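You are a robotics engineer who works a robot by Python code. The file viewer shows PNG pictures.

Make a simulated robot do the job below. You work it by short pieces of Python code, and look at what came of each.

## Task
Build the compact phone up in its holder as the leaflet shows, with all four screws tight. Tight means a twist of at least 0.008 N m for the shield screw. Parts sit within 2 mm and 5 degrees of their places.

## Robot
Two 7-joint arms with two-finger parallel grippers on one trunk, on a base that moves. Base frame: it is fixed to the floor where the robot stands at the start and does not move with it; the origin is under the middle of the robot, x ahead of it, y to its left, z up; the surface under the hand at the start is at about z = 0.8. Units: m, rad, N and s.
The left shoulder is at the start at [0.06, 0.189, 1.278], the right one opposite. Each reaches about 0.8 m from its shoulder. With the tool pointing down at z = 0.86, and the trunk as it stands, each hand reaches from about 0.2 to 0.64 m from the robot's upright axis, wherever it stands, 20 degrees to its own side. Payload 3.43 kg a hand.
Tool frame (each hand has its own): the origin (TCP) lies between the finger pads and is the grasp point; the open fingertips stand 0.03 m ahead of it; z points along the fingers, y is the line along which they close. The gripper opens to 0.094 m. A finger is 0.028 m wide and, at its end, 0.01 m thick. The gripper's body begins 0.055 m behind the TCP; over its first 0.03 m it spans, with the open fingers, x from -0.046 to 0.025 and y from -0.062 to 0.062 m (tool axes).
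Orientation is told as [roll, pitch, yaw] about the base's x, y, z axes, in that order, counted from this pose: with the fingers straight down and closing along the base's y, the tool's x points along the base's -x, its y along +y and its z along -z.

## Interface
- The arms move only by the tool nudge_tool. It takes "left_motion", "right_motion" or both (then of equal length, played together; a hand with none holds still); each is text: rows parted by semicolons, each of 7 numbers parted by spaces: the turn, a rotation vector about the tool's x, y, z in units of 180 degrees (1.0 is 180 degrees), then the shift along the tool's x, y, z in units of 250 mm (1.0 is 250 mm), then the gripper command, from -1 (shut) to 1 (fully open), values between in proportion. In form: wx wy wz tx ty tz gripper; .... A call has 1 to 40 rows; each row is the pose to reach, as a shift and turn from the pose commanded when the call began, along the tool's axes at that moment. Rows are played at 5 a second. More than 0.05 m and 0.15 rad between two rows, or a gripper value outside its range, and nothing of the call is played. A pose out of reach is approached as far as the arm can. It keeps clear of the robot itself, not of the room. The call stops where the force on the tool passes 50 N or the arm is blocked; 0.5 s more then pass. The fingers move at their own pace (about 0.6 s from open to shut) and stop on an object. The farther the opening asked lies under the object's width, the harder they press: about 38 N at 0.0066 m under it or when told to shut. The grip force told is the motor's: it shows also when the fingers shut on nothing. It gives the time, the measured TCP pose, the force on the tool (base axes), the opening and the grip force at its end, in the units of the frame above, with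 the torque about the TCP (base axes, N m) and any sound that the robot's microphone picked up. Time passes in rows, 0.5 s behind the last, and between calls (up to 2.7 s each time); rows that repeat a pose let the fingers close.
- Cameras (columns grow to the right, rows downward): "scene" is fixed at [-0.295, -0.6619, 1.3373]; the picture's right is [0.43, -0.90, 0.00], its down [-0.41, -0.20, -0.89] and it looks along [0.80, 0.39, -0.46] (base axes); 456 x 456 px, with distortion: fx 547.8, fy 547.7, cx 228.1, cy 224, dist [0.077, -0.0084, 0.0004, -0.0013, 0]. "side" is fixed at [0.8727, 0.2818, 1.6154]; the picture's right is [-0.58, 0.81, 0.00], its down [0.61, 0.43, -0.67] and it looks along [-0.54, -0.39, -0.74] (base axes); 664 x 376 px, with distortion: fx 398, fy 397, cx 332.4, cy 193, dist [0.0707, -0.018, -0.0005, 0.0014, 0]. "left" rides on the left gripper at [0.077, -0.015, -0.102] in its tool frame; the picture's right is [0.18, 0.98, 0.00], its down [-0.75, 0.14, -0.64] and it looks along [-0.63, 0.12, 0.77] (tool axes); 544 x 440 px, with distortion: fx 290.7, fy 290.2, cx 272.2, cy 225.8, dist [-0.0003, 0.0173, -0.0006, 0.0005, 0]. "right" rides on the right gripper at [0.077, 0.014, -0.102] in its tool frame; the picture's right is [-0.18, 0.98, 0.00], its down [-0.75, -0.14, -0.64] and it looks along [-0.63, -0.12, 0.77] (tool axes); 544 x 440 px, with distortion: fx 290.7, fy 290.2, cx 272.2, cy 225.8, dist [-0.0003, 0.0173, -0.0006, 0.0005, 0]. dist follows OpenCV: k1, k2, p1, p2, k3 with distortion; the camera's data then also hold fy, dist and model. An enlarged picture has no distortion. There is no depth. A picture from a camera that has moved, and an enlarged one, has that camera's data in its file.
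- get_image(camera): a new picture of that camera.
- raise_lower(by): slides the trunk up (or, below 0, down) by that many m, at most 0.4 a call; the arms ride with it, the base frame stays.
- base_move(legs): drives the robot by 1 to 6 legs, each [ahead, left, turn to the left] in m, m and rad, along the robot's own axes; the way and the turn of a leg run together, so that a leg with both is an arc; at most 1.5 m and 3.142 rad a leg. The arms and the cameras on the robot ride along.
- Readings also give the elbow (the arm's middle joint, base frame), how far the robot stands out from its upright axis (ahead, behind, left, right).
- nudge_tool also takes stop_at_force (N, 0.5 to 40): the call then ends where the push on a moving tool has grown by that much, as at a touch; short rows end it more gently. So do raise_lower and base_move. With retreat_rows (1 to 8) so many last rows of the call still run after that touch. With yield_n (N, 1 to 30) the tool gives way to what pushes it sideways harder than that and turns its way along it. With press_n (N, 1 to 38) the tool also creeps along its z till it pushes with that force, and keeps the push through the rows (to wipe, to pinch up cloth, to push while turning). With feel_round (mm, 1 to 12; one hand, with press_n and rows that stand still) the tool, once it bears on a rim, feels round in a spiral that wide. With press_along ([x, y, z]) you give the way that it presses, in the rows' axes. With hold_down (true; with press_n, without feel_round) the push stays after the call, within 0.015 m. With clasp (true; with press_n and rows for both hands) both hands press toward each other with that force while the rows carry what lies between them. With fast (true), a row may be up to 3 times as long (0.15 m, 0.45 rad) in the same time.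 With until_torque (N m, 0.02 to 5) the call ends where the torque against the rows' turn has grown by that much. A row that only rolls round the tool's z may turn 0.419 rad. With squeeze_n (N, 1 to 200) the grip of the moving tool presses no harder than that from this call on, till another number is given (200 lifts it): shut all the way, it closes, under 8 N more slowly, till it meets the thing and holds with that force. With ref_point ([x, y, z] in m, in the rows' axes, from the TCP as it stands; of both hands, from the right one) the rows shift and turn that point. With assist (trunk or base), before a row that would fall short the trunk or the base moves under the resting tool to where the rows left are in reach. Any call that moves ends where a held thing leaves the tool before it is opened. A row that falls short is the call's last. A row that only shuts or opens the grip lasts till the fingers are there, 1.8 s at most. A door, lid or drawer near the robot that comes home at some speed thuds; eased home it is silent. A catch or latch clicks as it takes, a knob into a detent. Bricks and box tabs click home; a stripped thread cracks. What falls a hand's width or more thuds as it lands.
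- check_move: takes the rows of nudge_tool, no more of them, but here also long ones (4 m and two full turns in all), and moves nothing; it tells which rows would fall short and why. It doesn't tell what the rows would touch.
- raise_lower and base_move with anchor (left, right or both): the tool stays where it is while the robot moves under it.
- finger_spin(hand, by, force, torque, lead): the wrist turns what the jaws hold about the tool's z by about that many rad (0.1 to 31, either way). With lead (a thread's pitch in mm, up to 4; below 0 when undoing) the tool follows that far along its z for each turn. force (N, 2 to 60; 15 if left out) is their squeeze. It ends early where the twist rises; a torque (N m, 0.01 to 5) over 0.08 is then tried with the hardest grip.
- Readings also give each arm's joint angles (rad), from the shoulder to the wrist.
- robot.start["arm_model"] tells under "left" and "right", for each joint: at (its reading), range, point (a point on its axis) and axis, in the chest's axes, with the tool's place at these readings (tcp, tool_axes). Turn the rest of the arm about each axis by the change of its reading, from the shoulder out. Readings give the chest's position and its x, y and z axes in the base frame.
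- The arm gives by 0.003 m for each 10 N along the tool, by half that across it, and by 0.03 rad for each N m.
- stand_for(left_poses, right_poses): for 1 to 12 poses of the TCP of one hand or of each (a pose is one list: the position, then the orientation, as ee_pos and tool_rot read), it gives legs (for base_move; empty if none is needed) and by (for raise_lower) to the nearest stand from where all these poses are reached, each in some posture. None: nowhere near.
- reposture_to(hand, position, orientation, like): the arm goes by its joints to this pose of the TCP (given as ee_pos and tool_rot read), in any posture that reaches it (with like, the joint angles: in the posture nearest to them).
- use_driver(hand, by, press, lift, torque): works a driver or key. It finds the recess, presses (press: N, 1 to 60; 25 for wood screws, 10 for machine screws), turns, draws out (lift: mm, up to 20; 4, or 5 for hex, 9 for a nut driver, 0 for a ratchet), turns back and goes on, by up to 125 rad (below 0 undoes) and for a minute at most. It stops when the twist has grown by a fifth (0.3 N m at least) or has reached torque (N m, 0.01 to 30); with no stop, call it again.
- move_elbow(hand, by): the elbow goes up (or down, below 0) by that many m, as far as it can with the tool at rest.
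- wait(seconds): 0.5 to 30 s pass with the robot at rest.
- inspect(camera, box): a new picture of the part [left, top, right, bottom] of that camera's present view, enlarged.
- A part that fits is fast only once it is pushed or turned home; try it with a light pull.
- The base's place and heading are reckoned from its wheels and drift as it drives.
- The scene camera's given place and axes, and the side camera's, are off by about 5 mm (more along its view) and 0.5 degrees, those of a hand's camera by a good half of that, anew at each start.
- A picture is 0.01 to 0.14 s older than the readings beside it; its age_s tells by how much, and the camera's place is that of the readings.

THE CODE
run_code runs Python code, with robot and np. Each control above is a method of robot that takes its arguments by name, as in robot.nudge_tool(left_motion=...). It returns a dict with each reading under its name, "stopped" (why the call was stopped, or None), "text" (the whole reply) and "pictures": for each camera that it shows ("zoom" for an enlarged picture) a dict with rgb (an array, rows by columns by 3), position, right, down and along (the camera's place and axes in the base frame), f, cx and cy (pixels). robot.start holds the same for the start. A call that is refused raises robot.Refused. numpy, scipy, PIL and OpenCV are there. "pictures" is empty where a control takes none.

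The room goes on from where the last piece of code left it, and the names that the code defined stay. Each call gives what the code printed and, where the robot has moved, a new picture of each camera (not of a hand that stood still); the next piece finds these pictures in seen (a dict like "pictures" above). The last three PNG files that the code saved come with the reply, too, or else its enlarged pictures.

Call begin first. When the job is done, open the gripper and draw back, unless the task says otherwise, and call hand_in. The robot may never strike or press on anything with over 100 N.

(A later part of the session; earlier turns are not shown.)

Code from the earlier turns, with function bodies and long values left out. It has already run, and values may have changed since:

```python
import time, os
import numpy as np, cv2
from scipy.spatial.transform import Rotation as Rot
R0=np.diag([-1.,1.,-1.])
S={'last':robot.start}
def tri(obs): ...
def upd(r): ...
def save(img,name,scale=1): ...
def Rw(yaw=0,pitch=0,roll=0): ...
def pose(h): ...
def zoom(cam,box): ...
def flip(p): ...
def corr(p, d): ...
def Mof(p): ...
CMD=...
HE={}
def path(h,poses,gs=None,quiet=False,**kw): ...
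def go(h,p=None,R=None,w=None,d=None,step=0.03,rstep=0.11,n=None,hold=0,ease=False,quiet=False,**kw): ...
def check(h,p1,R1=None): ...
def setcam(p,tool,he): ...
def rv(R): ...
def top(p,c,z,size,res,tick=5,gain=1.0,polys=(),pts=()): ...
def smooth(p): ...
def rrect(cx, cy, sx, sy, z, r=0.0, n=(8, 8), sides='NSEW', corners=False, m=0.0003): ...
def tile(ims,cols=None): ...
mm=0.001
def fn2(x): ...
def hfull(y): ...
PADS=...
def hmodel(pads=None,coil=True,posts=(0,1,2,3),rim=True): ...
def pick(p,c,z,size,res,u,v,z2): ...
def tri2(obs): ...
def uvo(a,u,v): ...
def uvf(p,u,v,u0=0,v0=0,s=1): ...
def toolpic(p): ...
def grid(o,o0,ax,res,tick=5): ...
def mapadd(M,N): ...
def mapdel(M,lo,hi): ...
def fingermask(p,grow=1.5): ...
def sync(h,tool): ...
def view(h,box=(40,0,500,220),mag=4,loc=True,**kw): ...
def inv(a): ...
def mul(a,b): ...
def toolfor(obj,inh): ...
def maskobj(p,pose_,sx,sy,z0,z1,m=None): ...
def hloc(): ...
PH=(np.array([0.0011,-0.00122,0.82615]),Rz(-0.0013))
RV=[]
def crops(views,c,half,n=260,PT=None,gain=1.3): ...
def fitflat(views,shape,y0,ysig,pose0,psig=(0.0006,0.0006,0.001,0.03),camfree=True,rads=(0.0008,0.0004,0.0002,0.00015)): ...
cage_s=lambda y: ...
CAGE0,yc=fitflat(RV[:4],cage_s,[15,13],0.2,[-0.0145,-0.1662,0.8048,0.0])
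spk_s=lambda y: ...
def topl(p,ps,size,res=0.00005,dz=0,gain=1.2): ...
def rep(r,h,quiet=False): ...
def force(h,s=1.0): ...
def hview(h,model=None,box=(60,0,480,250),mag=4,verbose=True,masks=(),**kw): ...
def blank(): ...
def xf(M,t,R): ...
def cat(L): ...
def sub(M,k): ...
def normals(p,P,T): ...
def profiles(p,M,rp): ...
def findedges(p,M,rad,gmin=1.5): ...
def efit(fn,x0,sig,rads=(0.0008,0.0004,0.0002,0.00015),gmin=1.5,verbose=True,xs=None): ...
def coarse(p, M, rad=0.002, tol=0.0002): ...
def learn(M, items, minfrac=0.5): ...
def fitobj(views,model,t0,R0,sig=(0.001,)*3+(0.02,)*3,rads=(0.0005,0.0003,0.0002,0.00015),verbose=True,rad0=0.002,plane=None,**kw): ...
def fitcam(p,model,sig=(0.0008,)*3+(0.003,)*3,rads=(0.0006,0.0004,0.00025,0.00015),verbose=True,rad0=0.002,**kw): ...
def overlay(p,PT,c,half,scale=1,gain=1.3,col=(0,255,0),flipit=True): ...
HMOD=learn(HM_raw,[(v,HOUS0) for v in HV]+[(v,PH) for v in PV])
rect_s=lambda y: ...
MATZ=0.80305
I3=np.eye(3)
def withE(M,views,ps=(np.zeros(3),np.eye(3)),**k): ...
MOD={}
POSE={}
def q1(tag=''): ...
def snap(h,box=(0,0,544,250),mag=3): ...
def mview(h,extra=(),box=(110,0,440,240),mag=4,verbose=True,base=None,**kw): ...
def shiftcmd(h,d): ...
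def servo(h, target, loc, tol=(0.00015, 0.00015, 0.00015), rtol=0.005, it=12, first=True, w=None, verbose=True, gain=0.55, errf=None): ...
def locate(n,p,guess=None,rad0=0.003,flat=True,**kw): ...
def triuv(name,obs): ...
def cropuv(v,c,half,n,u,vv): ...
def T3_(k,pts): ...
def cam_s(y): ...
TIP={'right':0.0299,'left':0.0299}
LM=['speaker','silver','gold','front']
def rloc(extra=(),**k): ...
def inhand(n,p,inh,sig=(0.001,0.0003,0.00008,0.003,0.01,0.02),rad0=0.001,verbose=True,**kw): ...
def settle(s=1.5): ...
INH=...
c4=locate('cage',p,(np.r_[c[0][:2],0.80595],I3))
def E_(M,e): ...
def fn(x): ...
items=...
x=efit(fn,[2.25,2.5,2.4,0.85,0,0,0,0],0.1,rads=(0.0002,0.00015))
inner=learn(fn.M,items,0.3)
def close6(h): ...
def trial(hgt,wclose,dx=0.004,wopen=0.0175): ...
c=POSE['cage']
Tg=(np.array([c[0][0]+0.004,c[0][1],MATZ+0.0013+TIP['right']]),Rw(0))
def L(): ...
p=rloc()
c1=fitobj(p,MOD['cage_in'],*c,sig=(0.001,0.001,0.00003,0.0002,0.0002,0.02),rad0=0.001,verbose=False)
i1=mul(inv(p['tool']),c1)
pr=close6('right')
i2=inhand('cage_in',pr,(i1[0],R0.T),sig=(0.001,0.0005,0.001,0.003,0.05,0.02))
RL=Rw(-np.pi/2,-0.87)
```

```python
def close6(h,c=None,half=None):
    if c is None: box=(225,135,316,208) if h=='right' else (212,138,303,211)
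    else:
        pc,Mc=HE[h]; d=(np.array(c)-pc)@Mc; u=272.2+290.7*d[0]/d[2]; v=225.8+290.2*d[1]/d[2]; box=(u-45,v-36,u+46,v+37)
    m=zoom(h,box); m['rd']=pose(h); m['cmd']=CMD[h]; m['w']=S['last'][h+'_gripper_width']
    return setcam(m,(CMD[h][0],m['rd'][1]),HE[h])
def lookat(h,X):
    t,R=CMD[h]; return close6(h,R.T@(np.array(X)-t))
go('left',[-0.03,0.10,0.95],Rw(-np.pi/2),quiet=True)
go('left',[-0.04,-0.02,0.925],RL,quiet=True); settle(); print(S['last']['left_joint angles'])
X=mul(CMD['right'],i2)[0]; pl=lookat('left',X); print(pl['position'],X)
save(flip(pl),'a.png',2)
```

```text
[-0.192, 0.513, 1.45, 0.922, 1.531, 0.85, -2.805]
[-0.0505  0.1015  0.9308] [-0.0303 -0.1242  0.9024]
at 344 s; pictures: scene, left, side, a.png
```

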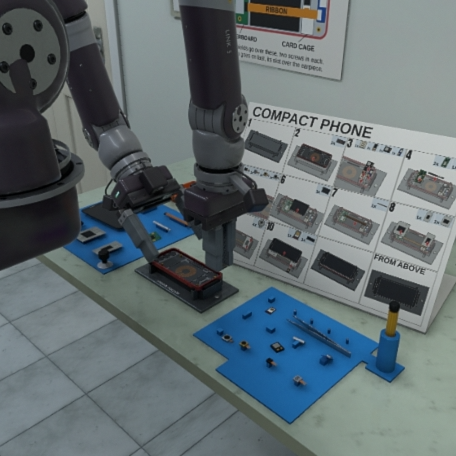

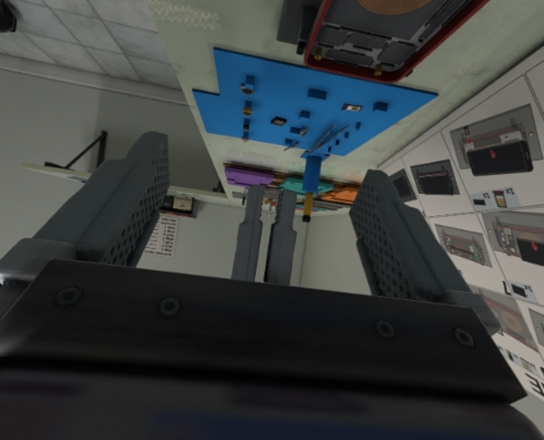

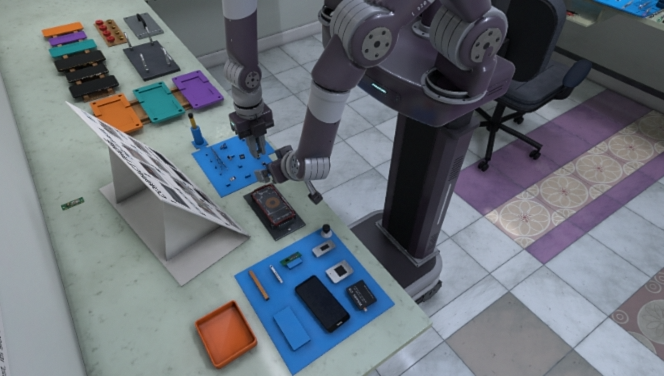

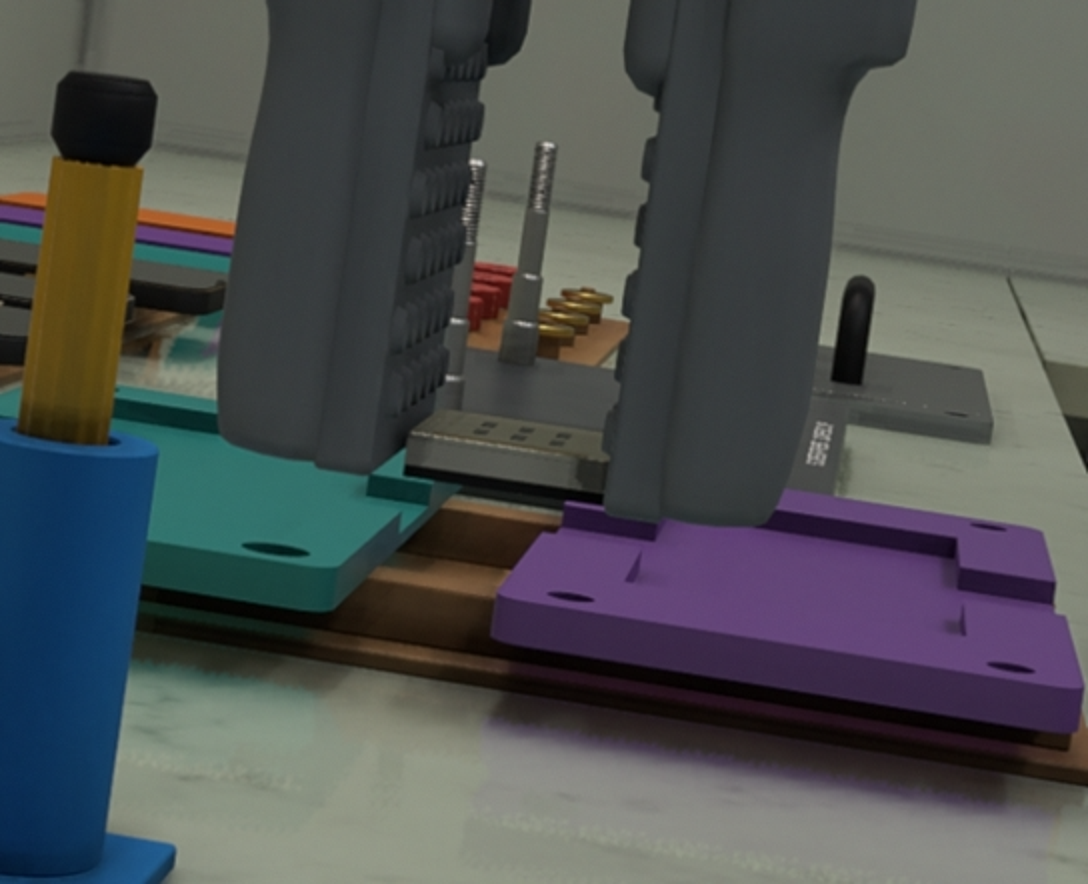

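```python
go('left',[-0.03,0.10,0.96],Rw(-np.pi/2),quiet=True)
go('left',[-0.02,0.22,0.97],Rw(0),quiet=True); print(S['last']['left_joint angles'])
def inhand_avg(h,n,inh,k=3,sig=(0.001,0.0005,0.001,0.003,0.03,0.02),c=None):
    os_=[]
    for i in range(k):
        q=close6(h,inh[0]+np.array([0.0003*i,0.0002*i,0]) if c is None else c); o=inhand(n,q,inh,sig=sig,verbose=False); os_.append(o)
    t=np.mean([o[0] for o in os_],0); w=np.mean([rv(o[1]@inh[1].T) for o in os_],0)
    print('   in hand',np.round(t*1000,2),'turn',np.round(w*1000,1),'z spread',np.round([o[0][2]*1000 for o in os_],2),'%d/%d'%(efit.inl,efit.n))
    return t,Rot.from_rotvec(w).as_matrix()@inh[1]
def seat(n,hgt):
    a,b=PADS[n][:2]; return mul(PH,(np.array([a*mm,b*mm,hgt]),I3))
def place_err(inh,tgt,ztool,Rtool):
    def f(p):
        t,R=p['tool']; o=mul(p['tool'],inh); e=o[0]-tgt[0]; e[2]=t[2]-ztool
        return e,rv(R@Rtool.T)
    return f
def hover(h,inh,tgt,tipz,Rtool,loc,tol=(0.0001,0.0001,0.0003),it=25,**k):
    zt=PH[0][2]+tipz+TIP[h]; t=tgt[0]-Rtool@inh[0]; t[2]=zt
    def L(): settle(1.2); return loc()
    return servo(h,(t,Rtool),L,tol=tol,it=it,errf=place_err(inh,tgt,zt,Rtool),**k)
HCUR=HMOD
def hl(h,box=None,mag=4,masks=()):
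    box=(140,60,400,245) if box is None else box
    return hview(h,HCUR,box=box,mag=mag,verbose=False,masks=masks)
Rt=PH[1]@Rw(0)
go('right',[-0.015,-0.046,0.885],Rt,quiet=True); settle()
INH=inhand_avg('right','cage_in',(i2[0],R0.T))
TG=seat('cage',0.0029)
p=hover('right',INH,TG,0.010,Rt,lambda:hl('right'),tol=(0.0005,)*3,it=3)
p=hover('right',INH,TG,0.0070,Rt,lambda:hl('right'))
i3=inhand_avg('right','cage_in',INH)
o=mul(inv(PH),mul(p['tool'],i3)); print('part in housing',np.round(o[0]*1000,2),np.round(rv(o[1])*1000,1),'pad',PADS['cage'])
save(overlay(p,cat([xf(HCUR,*PH),xf(MOD['cage_in'],*mul(p['tool'],i3))]),TG[0],0.03,1.3,gain=1.6),'a.png')
```

```text
[0.073, 0.625, 0.609, 1.754, 0.017, 0.152, -0.099]
   in hand [ 4.2   0.25 27.53] turn [-2.  -7.4  2.9] z spread [27.56 27.5  27.53] 98/116
   servo True n=4 first [-0.66  0.42  0.1 ] last [-0.08 -0.27 -0.33] turn [ 4.8  3.7 -4.3] fit 0.62
   servo False n=26 first [-0.16 -0.33  0.34] last [0.19 0.2  0.15] turn [2.4 0.4 1.6] fit 0.62
   in hand [ 4.3   0.26 27.45] turn [-1.4 -7.9 -1.9] z spread [27.45 27.45 27.44] 114/117
part in housing [-19.37 -44.79   9.6 ] [  5.9 -15.    0.6] pad (-19.46, -45.0, 15, 13)
at 413 s; pictures: scene, right, left, side, a.png
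```

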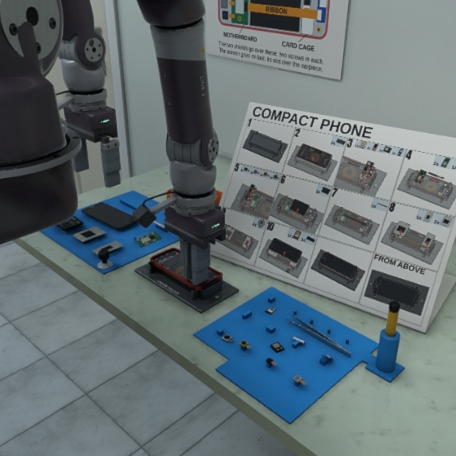

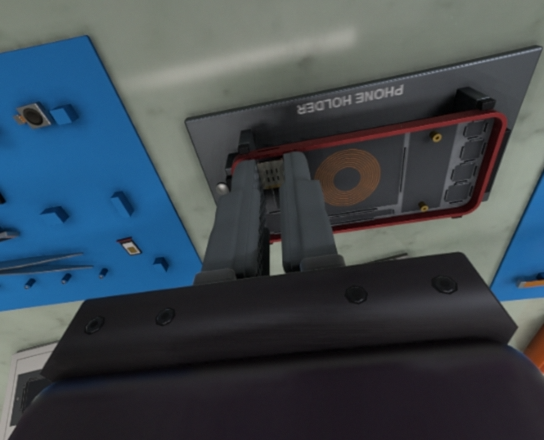

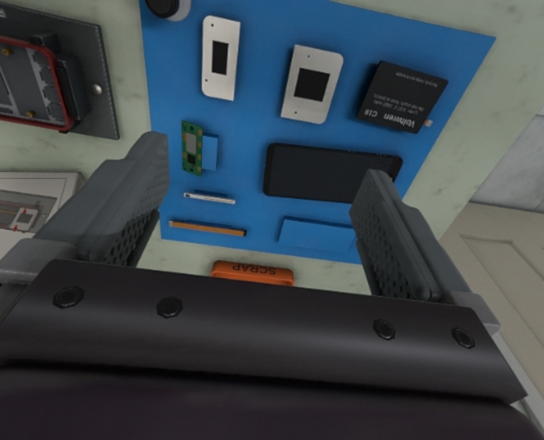

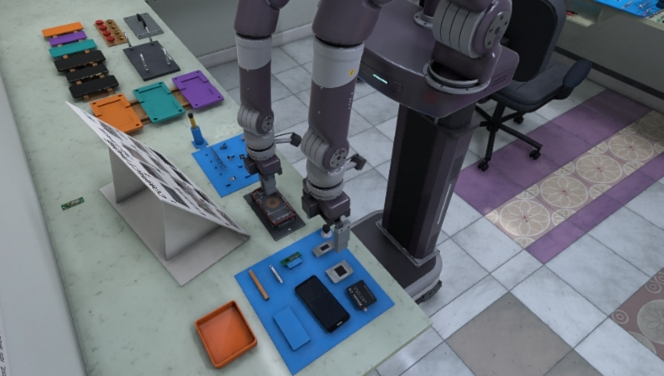

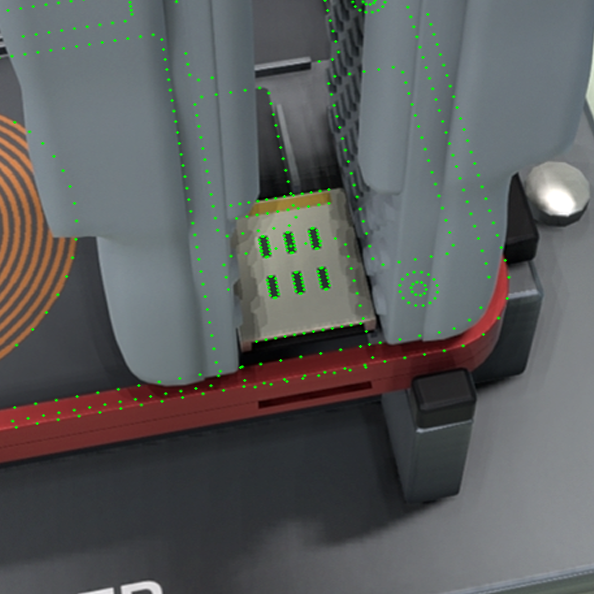

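```python
SH={'left':np.array([-0.350,0.1935]),'right':np.array([-0.350,-0.1845])}
RNG=np.random.default_rng(1)
def servo(h,target,loc,tol=(0.00015,0.00015,0.00015),rtol=0.008,it=12,first=True,w=None,verbose=True,gain=0.6,errf=None):
    hist=[]; tol=np.array(tol)
    for k in range(it+1):
        if k>0 or first: go(h,*target,step=0.008,hold=2,quiet=True,w=w)
        p=loc(); t,R=p['tool']
        e,er=(t-target[0],rv(R@target[1].T)) if errf is None else errf(p)
        hist.append(np.round(e*1000,2).tolist())
        if p.get('q_fit',1)<0.4: print('   POOR FIT',hist); p['ok']=False; return p
        p['ok']=bool(np.all(np.abs(e)<tol) and np.abs(er).max()<rtol)
        if p['ok'] or k==it: break
        u=np.r_[target[0][:2]-SH[h],0]; u/=np.linalg.norm(u); v=np.cross([0,0,1.],u)
        e_after=e-v*(e@v)
        if np.all(np.abs(e_after)<tol*[0.9,0.9,1]) and abs(e@v)<0.0008 and abs(er@u-(e@v)/0.205)<rtol and np.abs(er).max()<rtol:
            Rr=Rot.from_rotvec(u*(e@v)/0.205).as_matrix(); wc=target[0]-0.205*target[1][:,2]
            CMD[h]=(wc+Rr@(target[0]-wc),Rr@target[1]); hist[-1].append('r')
        else:
            g=np.where(np.abs(e)>0.0009,0.85,gain); dith=RNG.normal(size=3)*0.00012*(k>3)
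            CMD[h]=(CMD[h][0]+g*e+dith,Rot.from_rotvec(er*(0.8 if np.abs(er).max()>0.6*rtol else 0)+v*RNG.normal()*0.0007*(k>3)).as_matrix()@CMD[h][1])
    if verbose: print('   servo',p['ok'],'n=%d'%len(hist),hist if verbose==2 else [hist[0],hist[-1]],'turn',np.round(er*1000,1),'fit %.2f'%p.get('q_fit',1))
    return p
INH=(np.array([0.00425,0.00025,0.0275]),R0.T)
p=hover('right',INH,TG,0.0070,Rt,lambda:hl('right'),tol=(0.00012,0.00012,0.00035),verbose=2)
blank()
```

```text
servo False n=26 [[0.11, 0.19, 0.17], [0.13, 0.2, 0.13], [0.11, 0.19, 0.13], [0.17, -0.52, -0.06, 'r'], [-0.41, -0.04, 0.09], [-0.38, -0.07, 0.13], [-0.38, -0.05, 0.1], [-0.41, -0.07, 0.12], [0.47, 0.39, -0.66], [0.46, 0.38, -0.64], [-0.01, -0.59, -0.51], [0.35, 0.46, 0.0], [0.37, 0.45, -0.02], [-0.15, -0.51, 0.14], [-0.15, -0.48, 0.16], [0.03, 0.67, 0.38], [-0.48, -0.26, -0.42], [0.4, 0.2, -0.23], [0.41, 0.2, -0.26], [-0.14, -0.29, 0.08], [-0.13, -0.27, 0.04], [-0.14, -0.27, 0.05], [0.05, 0.9, 0.25], [-0.44, -0.01, 0.38], [-0.48, -0.02, 0.37], [-0.28, -0.27, -0.4]] turn [2.1 0.5 1.4] fit 0.63
at 462 s; pictures: scene, side, z.png
```

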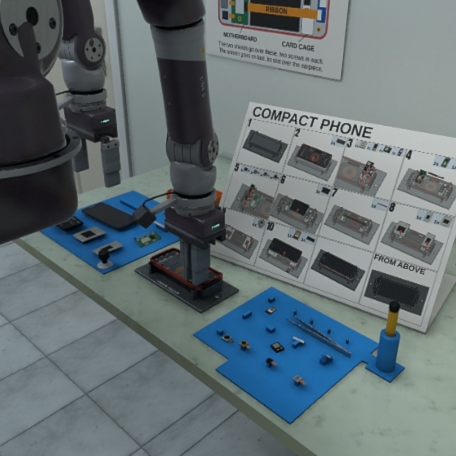

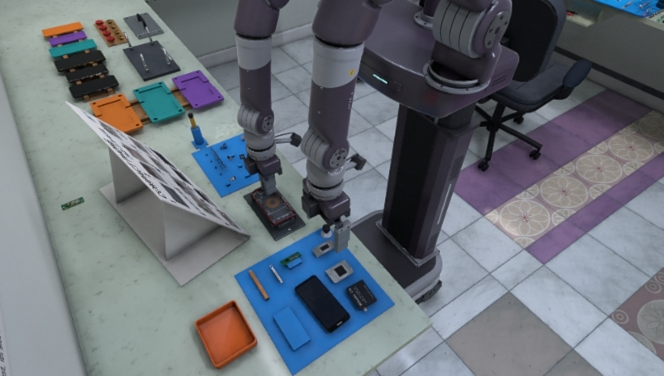

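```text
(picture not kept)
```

```python
def servo(h,target,loc,tol=(0.00015,0.00015,0.00015),rtol=0.008,it=12,first=True,w=None,verbose=True,errf=None,back=None,n0=0):
    hist=[]; tol=np.array(tol); t0=time.time()
    back=np.array([0,0,0.0015]) if back is None else np.array(back)
    for k in range(it+1):
        if k==0 and first: go(h,*target,step=0.008,hold=5,quiet=True,w=w)
        elif k>0: path(h,[(target[0]+back,target[1])]*2+[(target[0]+back*0.4,target[1])]+[target]*7,quiet=True)
        p=loc(); t,R=p['tool']
        e,er=(t-target[0],rv(R@target[1].T)) if errf is None else errf(p)
        hist.append(np.round(e*1000,2).tolist())
        if p.get('q_fit',1)<0.4: print('   POOR FIT',hist); p['ok']=False; return p
        p['ok']=bool(np.all(np.abs(e)<tol) and np.abs(er).max()<rtol)
        if p['ok']:
            settle(1.0); p=loc(); t,R=p['tool']; e,er=(t-target[0],rv(R@target[1].T)) if errf is None else errf(p)
            p['ok']=bool(np.all(np.abs(e)<tol*1.2) and np.abs(er).max()<rtol*1.2); hist.append(['again']+np.round(e*1000,2).tolist())
        if p['ok'] or k==it: break
        g=max(1/(k+n0+1.2),0.12); gp=np.where(np.abs(e)>0.0012,max(g,0.7),g)
        CMD[h]=(CMD[h][0]+gp*e,Rot.from_rotvec(er*max(g,0.4)).as_matrix()@CMD[h][1])
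    if verbose: print('   servo',p['ok'],'n=%d'%len(hist),hist if verbose==2 else [hist[0],hist[-1]],'turn',np.round(er*1000,1),'fit %.2f'%p.get('q_fit',1),'%.0fs'%(time.time()-t0))
    return p
def hover(h,inh,tgt,tipz,Rtool,loc,tol=(0.00014,0.00014,0.0004),it=45,**k):
    zt=PH[0][2]+tipz+TIP[h]; t=tgt[0]-Rtool@inh[0]; t[2]=zt
    return servo(h,(t,Rtool),loc,tol=tol,it=it,errf=place_err(inh,tgt,zt,Rtool),**k)
def hl(h,box=None,mag=3.3,masks=()):
    box=(200,100,490,219) if box is None else box
    return hview(h,HCUR,box=box,mag=mag,verbose=False,masks=masks)
p=hover('right',INH,TG,0.0070,Rt,lambda:hl('right'),verbose=2,n0=2)
p2=hview('right',HCUR,box=(180,60,520,245),mag=5); i3=inhand_avg('right','cage_in',INH)
o=mul(inv(PH),mul(p2['tool'],i3)); print('part in housing',np.round(o[0]*1000,2),np.round(rv(o[1])*1000,1),'pad',PADS['cage'])
save(overlay(p2,cat([xf(HCUR,*PH),xf(MOD['cage_in'],*mul(p2['tool'],i3))]),TG[0]+[0,0.02,0],0.05,1.0,gain=1.6),'a.png')
```

```text
servo True n=11 [[-0.21, -0.11, -0.64], [0.15, -0.92, -0.0], [0.42, -0.24, 0.03], [-0.1, -0.2, -0.19], [0.57, -0.19, -0.66], [0.14, -0.21, -0.12], [0.39, -0.79, -0.16], [0.67, 0.06, -0.28], [0.19, 0.17, 0.09], [-0.12, 0.02, -0.33], ['again', -0.1, 0.02, -0.32]] turn [0.4 4.4 0.3] fit 0.66 48s
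   cam inl 517/634 tool [-14.24 -46.5  862.97] [-0.001   0.0052 -0.0009] -cmd [-0.07 -0.05 -0.08] [-1.   5.2  0.4]
   in hand [ 4.31  0.26 27.42] turn [ -1.7 -14.7   1.5] z spread [27.42 27.42 27.43] 114/117
part in housing [-19.73 -45.06   9.43] [ 0.7 -9.6 -1.1] pad (-19.46, -45.0, 15, 13)
at 483 s; pictures: scene, side, a.png
```

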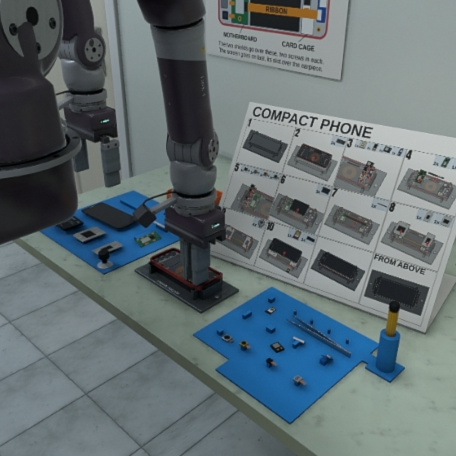

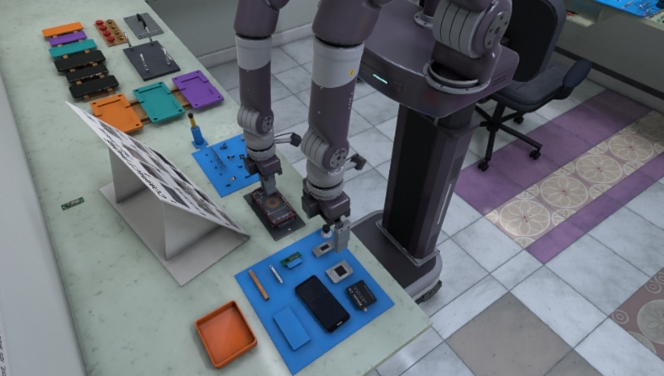

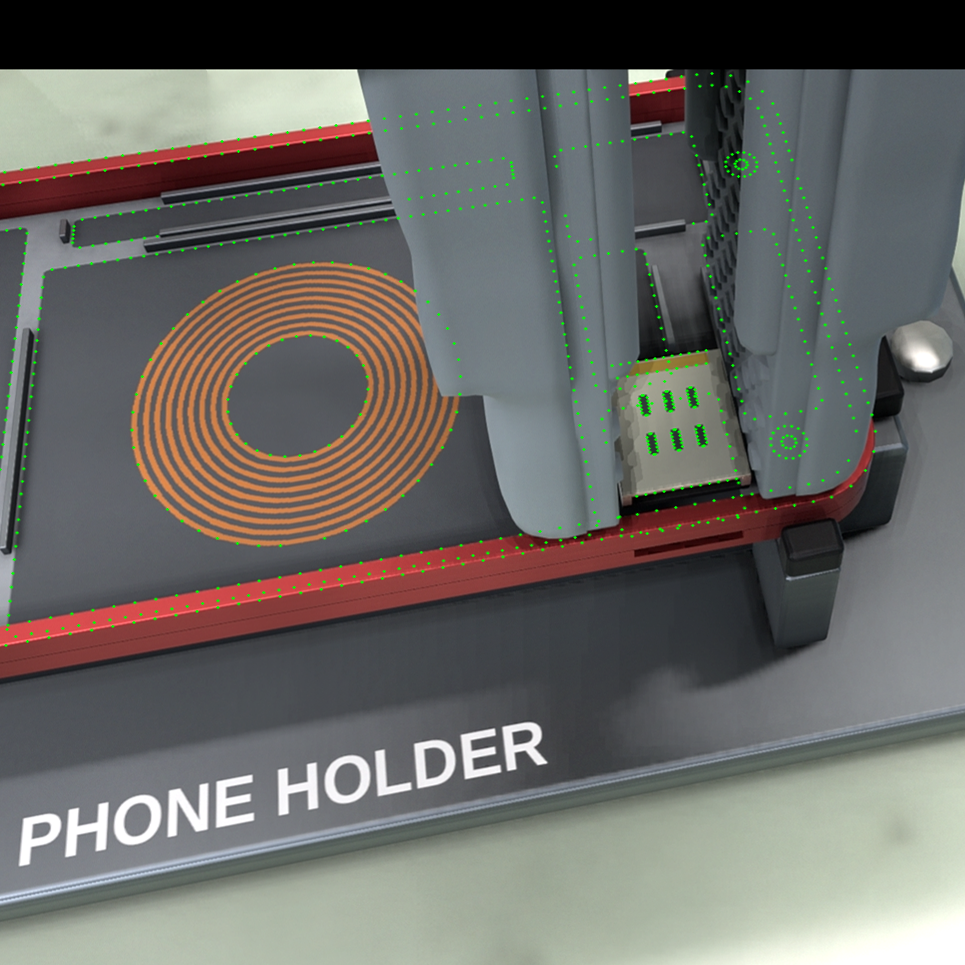

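```python
go('right',w=0.0175,n=1,hold=1)
sync('right',p2['tool'])
go('right',d=[0.012,0,0.02],w=0.05,step=0.008,hold=3,quiet=True)
def inspect_part(h,n,tgt,model=None,mag=5,box=(150,40,420,230),show=True,half=0.02):
    p=hview(h,HCUR,box=box,mag=mag,verbose=False)
    o=fitobj(p,MOD[model or n],*tgt,sig=(0.001,0.001,0.001,0.05,0.05,0.05),rad0=0.0015,verbose=False)
    rel=mul(inv(tgt),o); print(n,'off seat',np.round(rel[0]*1000,2),'turn',np.round(rv(rel[1])*1000,1),'fit %d/%d'%(efit.inl,efit.n),'cam %.2f'%p['q_fit'])
    if show: save(overlay(p,xf(MOD[model or n],*o),tgt[0],half,1.6,gain=1.5),'a.png')
    return p,o
p,o=inspect_part('right','cage',TG,'cage_in')
```

```text
R t=484 cmd [-14.17 -46.45 863.05] [ 0.     0.    -0.001] rd-cmd [-0.3 -0.9  0.2] F [-0.  -0.2 -0. ] w=17.8 gf=0.0  
cage off seat [ 0.05 -0.07  0.12] turn [ 0.  -9.1  1.2] fit 103/118 cam 0.76
at 486 s; pictures: scene, right, side, a.png
```

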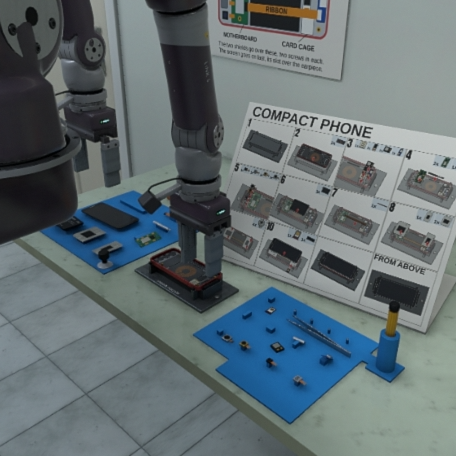

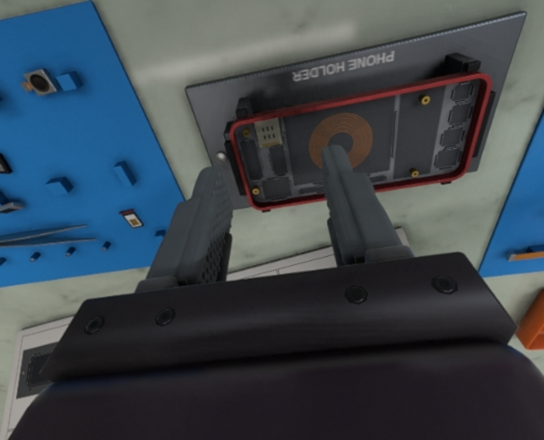

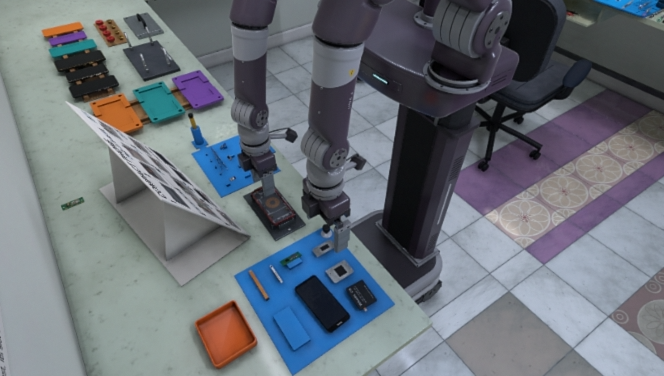

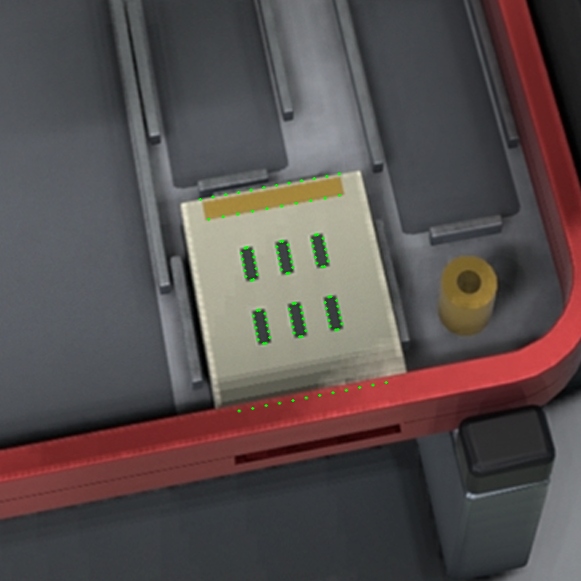

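```python
POSE['cage']=o; sync('right',p['tool'])
def hp(x,y,z): return PH[0]+PH[1]@np.array([x,y,z])*mm
go('right',hp(-10,-43.5,29.9+10),Rt,w=0.0,hold=3,quiet=True,squeeze_n=10)
p=hl('right'); sync('right',p['tool'])
go('right',hp(-10,-43.5,29.9+4),Rt,step=0.003,hold=2,stop_at_force=4)
for k in range(3):
    r=go('right',d=[0,0,-0.0012],n=2,hold=4); F=r['right_mean force']
    if F[2]>7: break
p=hl('right'); print(np.round(mul(inv(PH),p['tool'])[0]*1000-[0,0,29.9],2)); print(r['text'])
go('right',d=[0,0,0.012],step=0.004,quiet=True)
go('right',hp(-2,-45,55),w=0.05,hold=3,quiet=True,squeeze_n=200)
p,o=inspect_part('right','cage',TG,'cage_in')
```

```text
cam inl 360/761 tool [ -8.17 -44.14 866.65] [ 0.0001 -0.     -0.0039] -cmd [0.79 0.57 0.6 ] [ 0.1 -0.  -2.6]
R t=490 cmd [ -8.96 -44.71 860.05] [ 0.     0.    -0.001] rd-cmd [-1.  -1.3 -1.5] F [ 0.2 -0.1  0.3] w=0.1 gf=9.7  
R t=491 cmd [ -8.96 -44.71 858.85] [ 0.     0.    -0.001] rd-cmd [-1.1 -0.7 -0.6] F [ 0.4  0.1 -0.3] w=0.1 gf=9.5  
R t=492 cmd [ -8.96 -44.71 857.65] [ 0.     0.    -0.001] rd-cmd [-1.4 -0.4  0.3] F [-0.6  0.7  2.5] w=0.1 gf=9.6  | heard: snap
R t=494 cmd [ -8.96 -44.71 856.45] [ 0.     0.    -0.001] rd-cmd [-1.3 -0.4  1.4] F [-1.1  0.4  5.3] w=0.1 gf=9.3  
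[-10.1  -43.56   2.61]
time: 493.5
left_ee_pos: [0.4703, -0.0218, 0.9684]
left_tool_rot: [-0.004, 0.001, -0.344]
left_force: [-0.1, 0.8, -0.2]
left_mean force: [-0.01, -0.14, 0.06]
left_wrist_torque: [0.03, -0.03, 0.0]
left_gripper_width: 0.0935
left_gripper_force: 0.0
left_joint angles: [0.072, 0.625, 0.609, 1.754, 0.014, 0.152, -0.098]
left_elbow: [0.3952, -0.0016, 1.4367]
right_ee_pos: [0.3903, -0.2761, 0.8579]
right_tool_rot: [-0.001, 0.008, -0.341]
right_force: [-1.1, 0.2, 5.3]
right_mean force: [-0.93, 0.79, 5.32]
right_wrist_torque: [0.01, 0.04, 0.02]
right_gripper_width: 0.0001
right_gripper_force: 9.3
right_joint angles: [-0.379, 0.92, 0.833, 1.183, 0.01, 0.213, 0.375]
right_elbow: [0.2985, -0.2795, 1.3214]
right joints allow a turn about the tool's z of: [2.618, -3.316]
trunk travel left (down, up): [-0.861, 0.129]
robot x, y, heading: [0.0306, -0.0965, -0.331]
stands out: [0.45, 0.245, 0.275, 0.273]
chest position: [0.033, -0.0949, 1.2892]
chest axes: [[0.9451, -0.3267, -0.0014], [0.3267, 0.9451, -0.0006], [0.0015, 0.0002, 1.0]]
cage off seat [-0.16  0.14  0.25] turn [ 0.3 -8.2  1.2] fit 106/118 cam 0.76
at 496 s; pictures: scene, side, a.png
```

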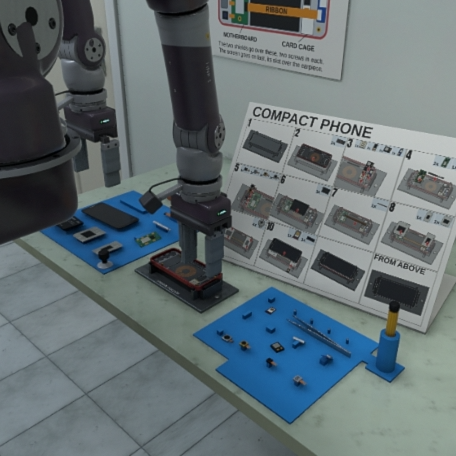

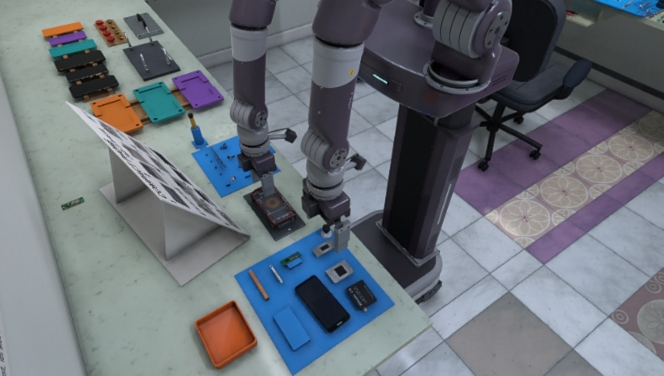

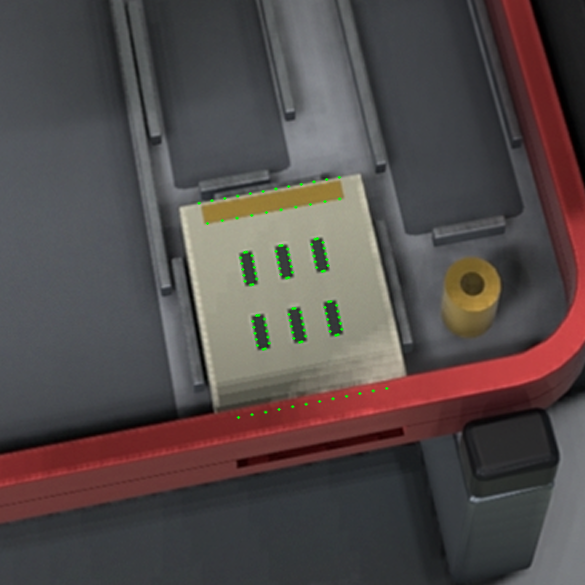

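```python
POSE['cage']=o; sync('right',p['tool'])
def placed(n,pose_,foot,hgt,model=None):
    # drop hidden housing edges, add the part's own edges as landmarks
    global HCUR
    rel=mul(inv(PH),pose_); P_=HCUR[0]; a,b,c,d=np.array(foot)*mm
    k=~((np.abs(P_[:,0]-a)<c/2+0.7*hgt+0.0003)&(np.abs(P_[:,1]-b)<d/2+0.7*hgt+0.0003)&(P_[:,2]<hgt-0.0005))
    HCUR=sub(HCUR,k)
    if model is not None: HCUR=cat([HCUR,xf(model,*rel)])
flatcage=fitobj(p,MOD['cage_in'],*TG,sig=(0.001,0.001,0.00005,0.001,0.001,0.02),rad0=0.001)
placed('cage',flatcage,PADS['cage'],0.0029,MOD['cage_in'])
# hidden floor edges right under the near wall are of no use either
LV=[]
go('right',[0.0,-0.15,0.90],Rw(0),w=0.094,quiet=True)
for pp,R in [([0.02,-0.275,0.885],Rw(0)),([0.01,-0.26,0.885],Rw(1.57)),([0.0,-0.27,0.885],Rw(2.6)),([0.01,-0.27,0.885],Rw(-1.57))]:
    if len(LV)==3: go('right',[0.0,-0.25,0.9],Rw(0.5),quiet=True)
    go('right',pp,R,hold=3,quiet=True); LV.append(mview('right',LM,box=(130,0,430,230),mag=6,rad0=0.003)); sync('right',LV[-1]['tool'])
cv_=[0.009,-0.25,0.806]; cc_=[0.006,-0.302,0.808]
save(tile(crops(LV,cv_,0.014,340)+crops(LV,cc_,0.017,340),4),'a.png')
```

```text
obj inl 106/118 [-18.48 -46.07 829.08] rpy [-0.0001 -0.0008 -0.0002] sd [0.02 0.01 0.05 0.99 0.96 1.47]
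   cam inl 158/179 tool [  19.71 -274.95  884.6 ] [-0.0012  0.0001  0.0005] -cmd [-0.29  0.05 -0.4 ] [-1.2  0.1  0.5]
   cam inl 149/203 tool [  10.94 -260.38  885.75] [-0.0035 -0.0041  1.5702] -cmd [ 0.94 -0.38  0.75] [ 4.1 -3.5  0.2]
   cam inl 170/242 tool [   0.32 -269.8   884.47] [ 0.0023 -0.0004  2.6005] -cmd [ 0.32  0.2  -0.53] [-1.8  1.5  0.5]
   cam inl 190/252 tool [   9.12 -269.53  885.48] [ 0.0001  0.0007 -1.5679] -cmd [-0.88  0.47  0.48] [ 0.7 -0.1  2.1]
at 514 s; pictures: scene, right, side, a.png
```

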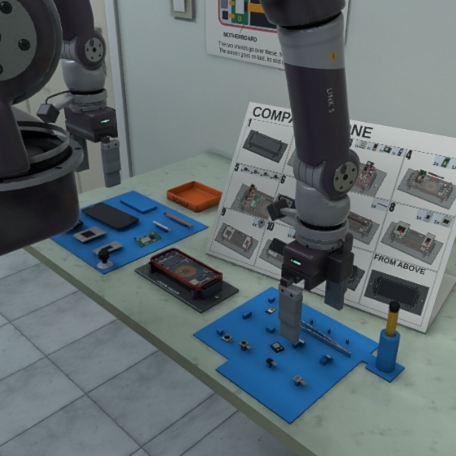

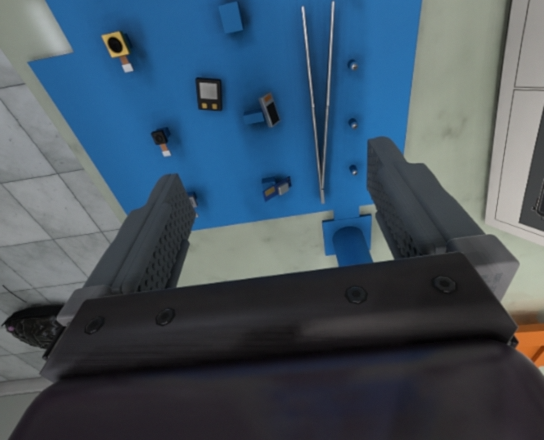

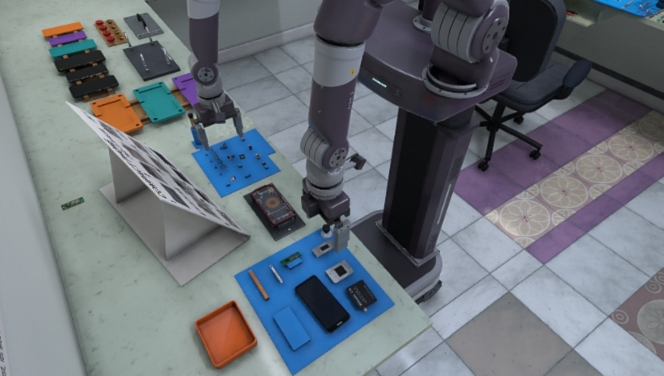

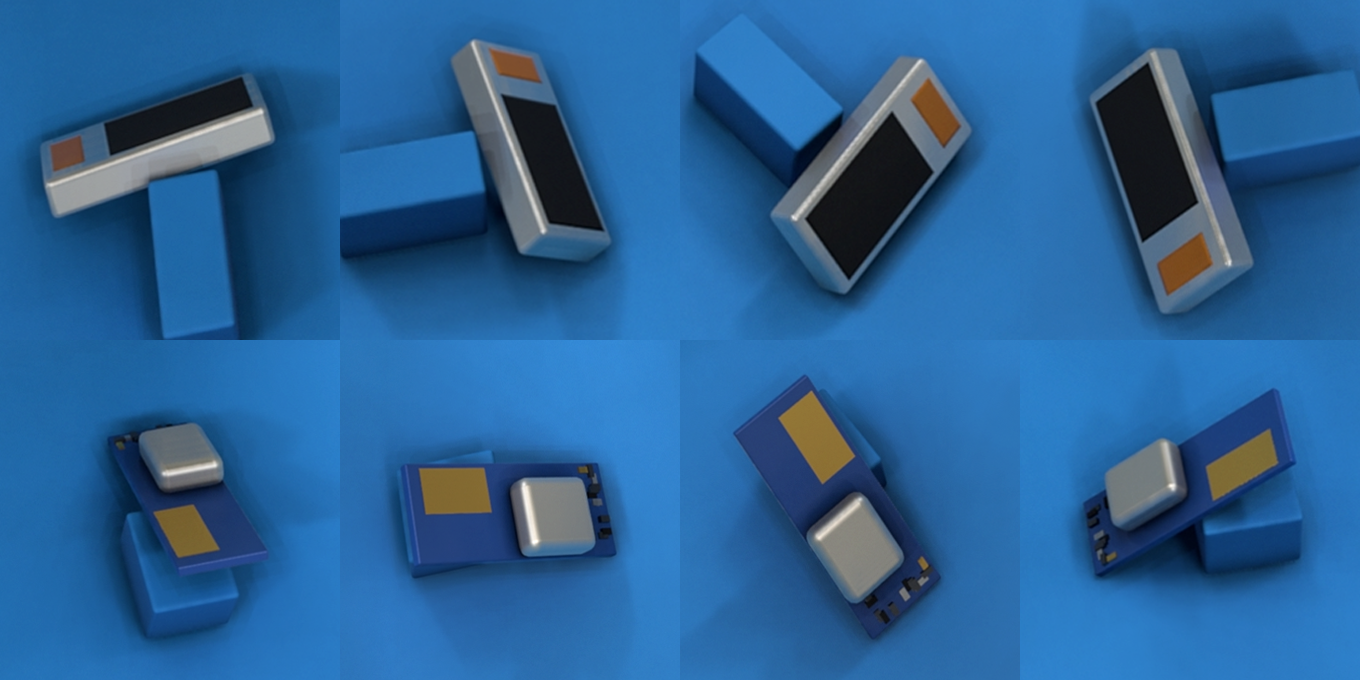

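```python
def TR(c,half,pts,yo=0,n=340,views=None):
    views=LV if views is None else views
    X,e=tri([cropuv(views[i],c,half,n,u-n*i,v-yo) for i,(u,v) in pts.items()]); return X
A=TR(cv_,0.014,{0:(109,154),1:(502,95),2:(891,112),3:(1198,202)});B_=TR(cv_,0.014,{0:(104,123),1:(555,105),2:(933,171),3:(1144,242)})
C=TR(cv_,0.014,{0:(244,77),1:(603,231),2:(850,280),3:(1095,102)});D=TR(cv_,0.014,{0:(252,106),1:(548,223),2:(805,219),3:(1150,62)})
def frame(x,y):
    x=x/np.linalg.norm(x); y=y-x*(x@y); y/=np.linalg.norm(y); return np.array([x,y,np.cross(x,y)]).T
Rv=frame(C+D-A-B_,B_+C-A-D); cv0=(A+B_+C+D)/4
print(Rv,cv0,np.round((np.array([A,B_,C,D])-cv0)@Rv*1000,2))
O_=[TR(cv_,0.014,{1:a,2:b,3:c}) for a,b,c in zip([(490,48),(532,56),(543,82),(501,76)],[(928,77),(961,126),(945,147),(911,96)],[(1212,262),(1169,296),(1158,264),(1201,232)])]
print(np.round((np.array(O_)-cv0)@Rv*1000,2))
K=[TR(cc_,0.017,{1:a,2:b,3:c},340) for a,b,c in zip([(410,464),(421,562),(616,555),(599,464)],[(807,378),(736,434),(872,637),(941,579)],[(1289,459),(1273,390),(1084,503),(1096,571)])]
Rc=frame(K[2]+K[3]-K[0]-K[1],K[0]+K[3]-K[1]-K[2]); cc0=np.mean(K,0); print(Rc,cc0,np.round((np.array(K)-cc0)@Rc*1000,2))
G_=[TR(cc_,0.017,{1:a,2:b,3:c},340) for a,b,c in zip([(419,468),(485,468),(491,513),(425,514)],[(810,391),(854,456),(822,484),(778,419)],[(1279,464),(1215,501),(1205,467),(1270,429)])]
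print(np.round((np.array(G_)-cc0)@Rc*1000,2))
U_=TR(cc_,0.017,{1:(555,512),2:(855,549),3:(1140,480)},340); print('usb top',np.round((U_-cc0)@Rc*1000,2))
def topl(p,ps,size,res=0.00005,dz=0,gain=1.2):
    q=dict(p); t,R=ps; q['position']=R.T@(p['position']-t); q['right'],q['down'],q['along']=(R.T@Mof(p)).T
    return top(q,[0,0],dz,size,res,gain=gain)
save(tile([topl(v,(cv0,Rv),(0.028,0.016),gain=1.6) for v in LV[1:]]+[topl(v,(cc0,Rc),(0.028,0.016),gain=1.6) for v in LV[1:3]],5),'a.png')
```

```text
[[ 0.1499  0.6812  0.7166]
 [-0.9887  0.1054  0.1066]
 [-0.0029 -0.7245  0.6893]] [ 0.0124 -0.2513  0.8085] [[-5.93 -3.35  0.01]
 [-5.97  3.35 -0.01]
 [ 5.99  3.41  0.01]
 [ 5.92 -3.41 -0.01]]
[[-10.48  -2.83   0.15]
 [-10.66   2.74  -0.03]
 [ -8.11   2.72   0.06]
 [ -8.02  -2.76   0.08]]
[[ 0.7863  0.0325  0.617 ]
 [-0.0067  0.999  -0.044 ]
 [-0.6178  0.0305  0.7857]] [ 0.0064 -0.303   0.8117] [[-12.32   4.15  -0.01]
 [-12.3   -4.15   0.01]
 [ 12.35  -4.18  -0.01]
 [ 12.27   4.18   0.01]]
[[-10.99   3.82  -0.34]
 [ -3.03   3.84  -0.23]
 [ -2.95  -0.16  -0.06]
 [-10.95  -0.18  -0.12]]
usb top [ 3.22 -0.92  2.39]
at 514 s; pictures: a.png
```

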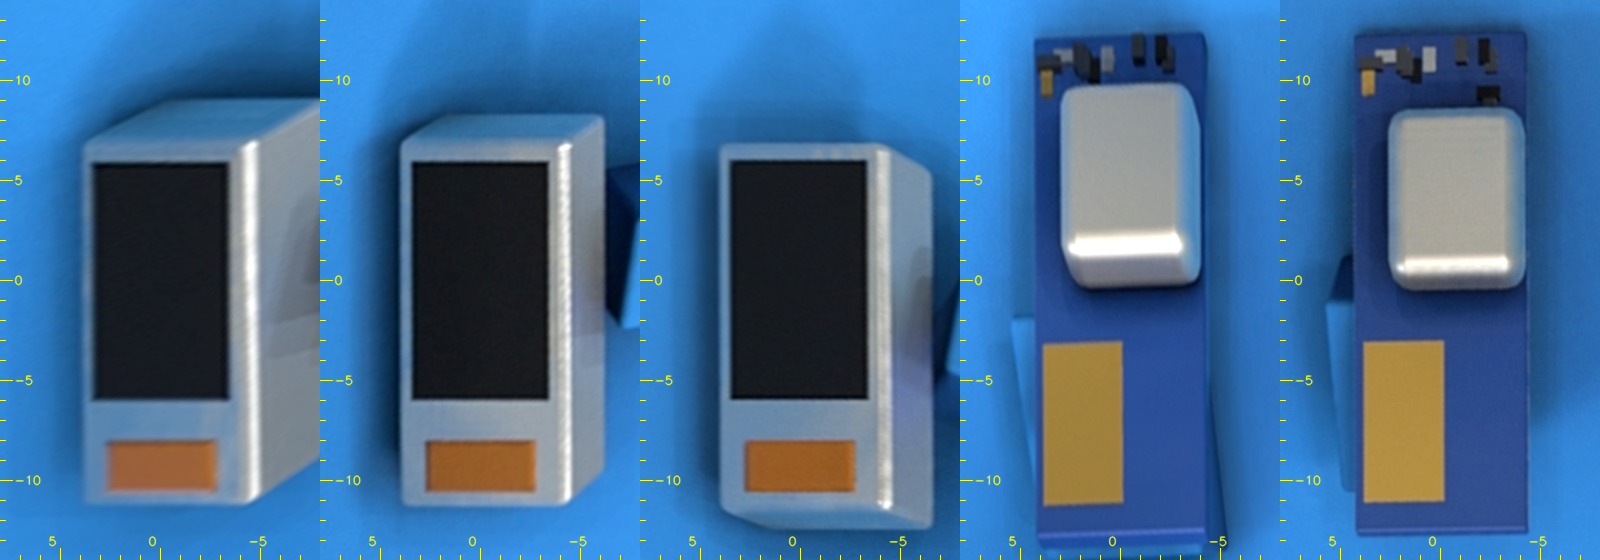

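```python
def vib_s(y): return cat([rrect(2.25*mm,0,y[0],y[1],0,n=(14,10)),rrect(y[2],0,y[3],y[4],y[5],n=(4,8))])
def fit6(views,shape,y0,ysig,ps,rads=(0.0004,0.0003,0.0002,0.00015),psig=(0.0004,)*3+(0.03,)*3,cs=0.00006):
    n=len(views); y0=np.array(y0,float); k=len(y0)
    for v in views: smooth(v)
    def P_(x): return ps[0]+x[:3],Rot.from_rotvec(x[3:6]).as_matrix()@ps[1]
    def fn(x):
        M=xf(shape(x[6:6+k]*mm),*P_(x)); c=x[6+k:]
        return [(corr(v,np.r_[c[2*i:2*i+2],0,0,0,0]),M) for i,v in enumerate(views)]
    x=efit(fn,np.r_[np.zeros(6),y0,np.zeros(2*n)],np.r_[psig,np.ones(k)*ysig,[cs]*(2*n)],rads)
    o=P_(x); print('pose',np.round(o[0]*1000,2),np.round(Rot.from_matrix(o[1]).as_euler('xyz'),3),'dims',np.round(x[6:6+k],2))
    vs=[corr(v,np.r_[x[6+k+2*i:8+k+2*i],0,0,0,0]) for i,v in enumerate(views)]
    return o,x[6:6+k],learn(shape(x[6:6+k]*mm),[(v,o) for v in vs],0.3)
POSE['vib'],yv,MOD['vib']=fit6(LV[1:],vib_s,[11.9,6.8,-7.05,2.5,5.5,0.05],0.2,(cv0+Rv@[-0.00225,0,0],Rv))
def chg_s(y): return cat([rrect(0,0,y[0],y[1],0,n=(20,10)),rrect(y[2],y[3],y[4],y[5],y[6],n=(10,6))])
POSE['chg'],yg,MOD['chg']=fit6(LV[1:],chg_s,[24.8,8.5,-7,1.85,8,4,0],0.2,(cc0,Rc))
t,R=POSE['vib']; cen=t-0.0018*R[:,2]; yaw=np.arctan2(R[1,0],R[0,0])+np.pi/2
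Tg=(np.r_[cen[:2],MATZ+0.0016+0.0299],Rw(yaw)); print(Tg[0],yaw)
go('right',[0.01,-0.25,0.89],Rw(yaw),w=0.027,quiet=True)
go('right',Tg[0]+[0,0,0.016],Tg[1],step=0.012,hold=4,quiet=True)
p=rloc(rad0=0.003); o=fitobj(p,MOD['vib'],*POSE['vib'],sig=(0.0003,)*3+(0.01,)*3); assert efit.inl>0.5*efit.n and np.linalg.norm(o[0]-t)<0.0006
sync('right',p['tool'])
p=servo('right',Tg,lambda:rloc(['vib']),tol=(0.0007,0.0005,0.0005),it=4)
o=fitobj(p,MOD['vib'],*POSE['vib'],sig=(0.0003,)*3+(0.01,)*3); assert efit.inl>0.5*efit.n and np.linalg.norm(o[0]-t)<0.0006
go('right',w=0.0172,n=1,hold=3)
go('right',d=[0.003,0,0.014],step=0.004,hold=2)
save(flip(close6('right')),'a.png')
```

```text
efit vis 216 found 216 inl 216 med 0.008
pose [  12.06 -249.05  808.51] [-0.816 -0.003 -1.418] dims [11.92  6.84 -7.04  2.53  5.46 -0.01]
   efit vis 276 found 265 inl 236 med 0.012
pose [   6.36 -302.94  811.53] [-0.006  0.665 -0.006] dims [24.75  8.61 -7.13  1.85  8.09  4.07  0.2 ]
[ 0.0108 -0.2493  0.8346] 0.1532027848628914
   obj inl 70/72 [  11.73 -249.11  808.94] rpy [-0.8208  0.0058 -1.4207] sd [0.08 0.01 0.14 2.81 1.83 1.78]
   servo True n=2 [[-0.22, 0.03, 0.18], ['again', -0.21, -0.01, 0.18]] turn [-2.7  2.3  0.2] fit 0.75 13s
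   obj inl 69/72 [  11.7  -249.09  809.01] rpy [-0.8203  0.0058 -1.4186] sd [0.09 0.01 0.15 2.91 1.93 2.02]
Traceback (most recent call last):
  File "code60", line 24, in <module>
    o=fitobj(p,MOD['vib'],*POSE['vib'],sig=(0.0003,)*3+(0.01,)*3); assert efit.inl>0.5*efit.n and np.linalg.norm(o[0]-t)<0.0006
                                                                          ^^^^^^^^^^^^^^^^^^^^^^^^^^^^^^^^^^^^^^^^^^^^^^^^^^^^^
AssertionError
at 522 s; pictures: scene, right, side, 2432_zoom.png, 2433_zoom.png, 2434_zoom.png
```

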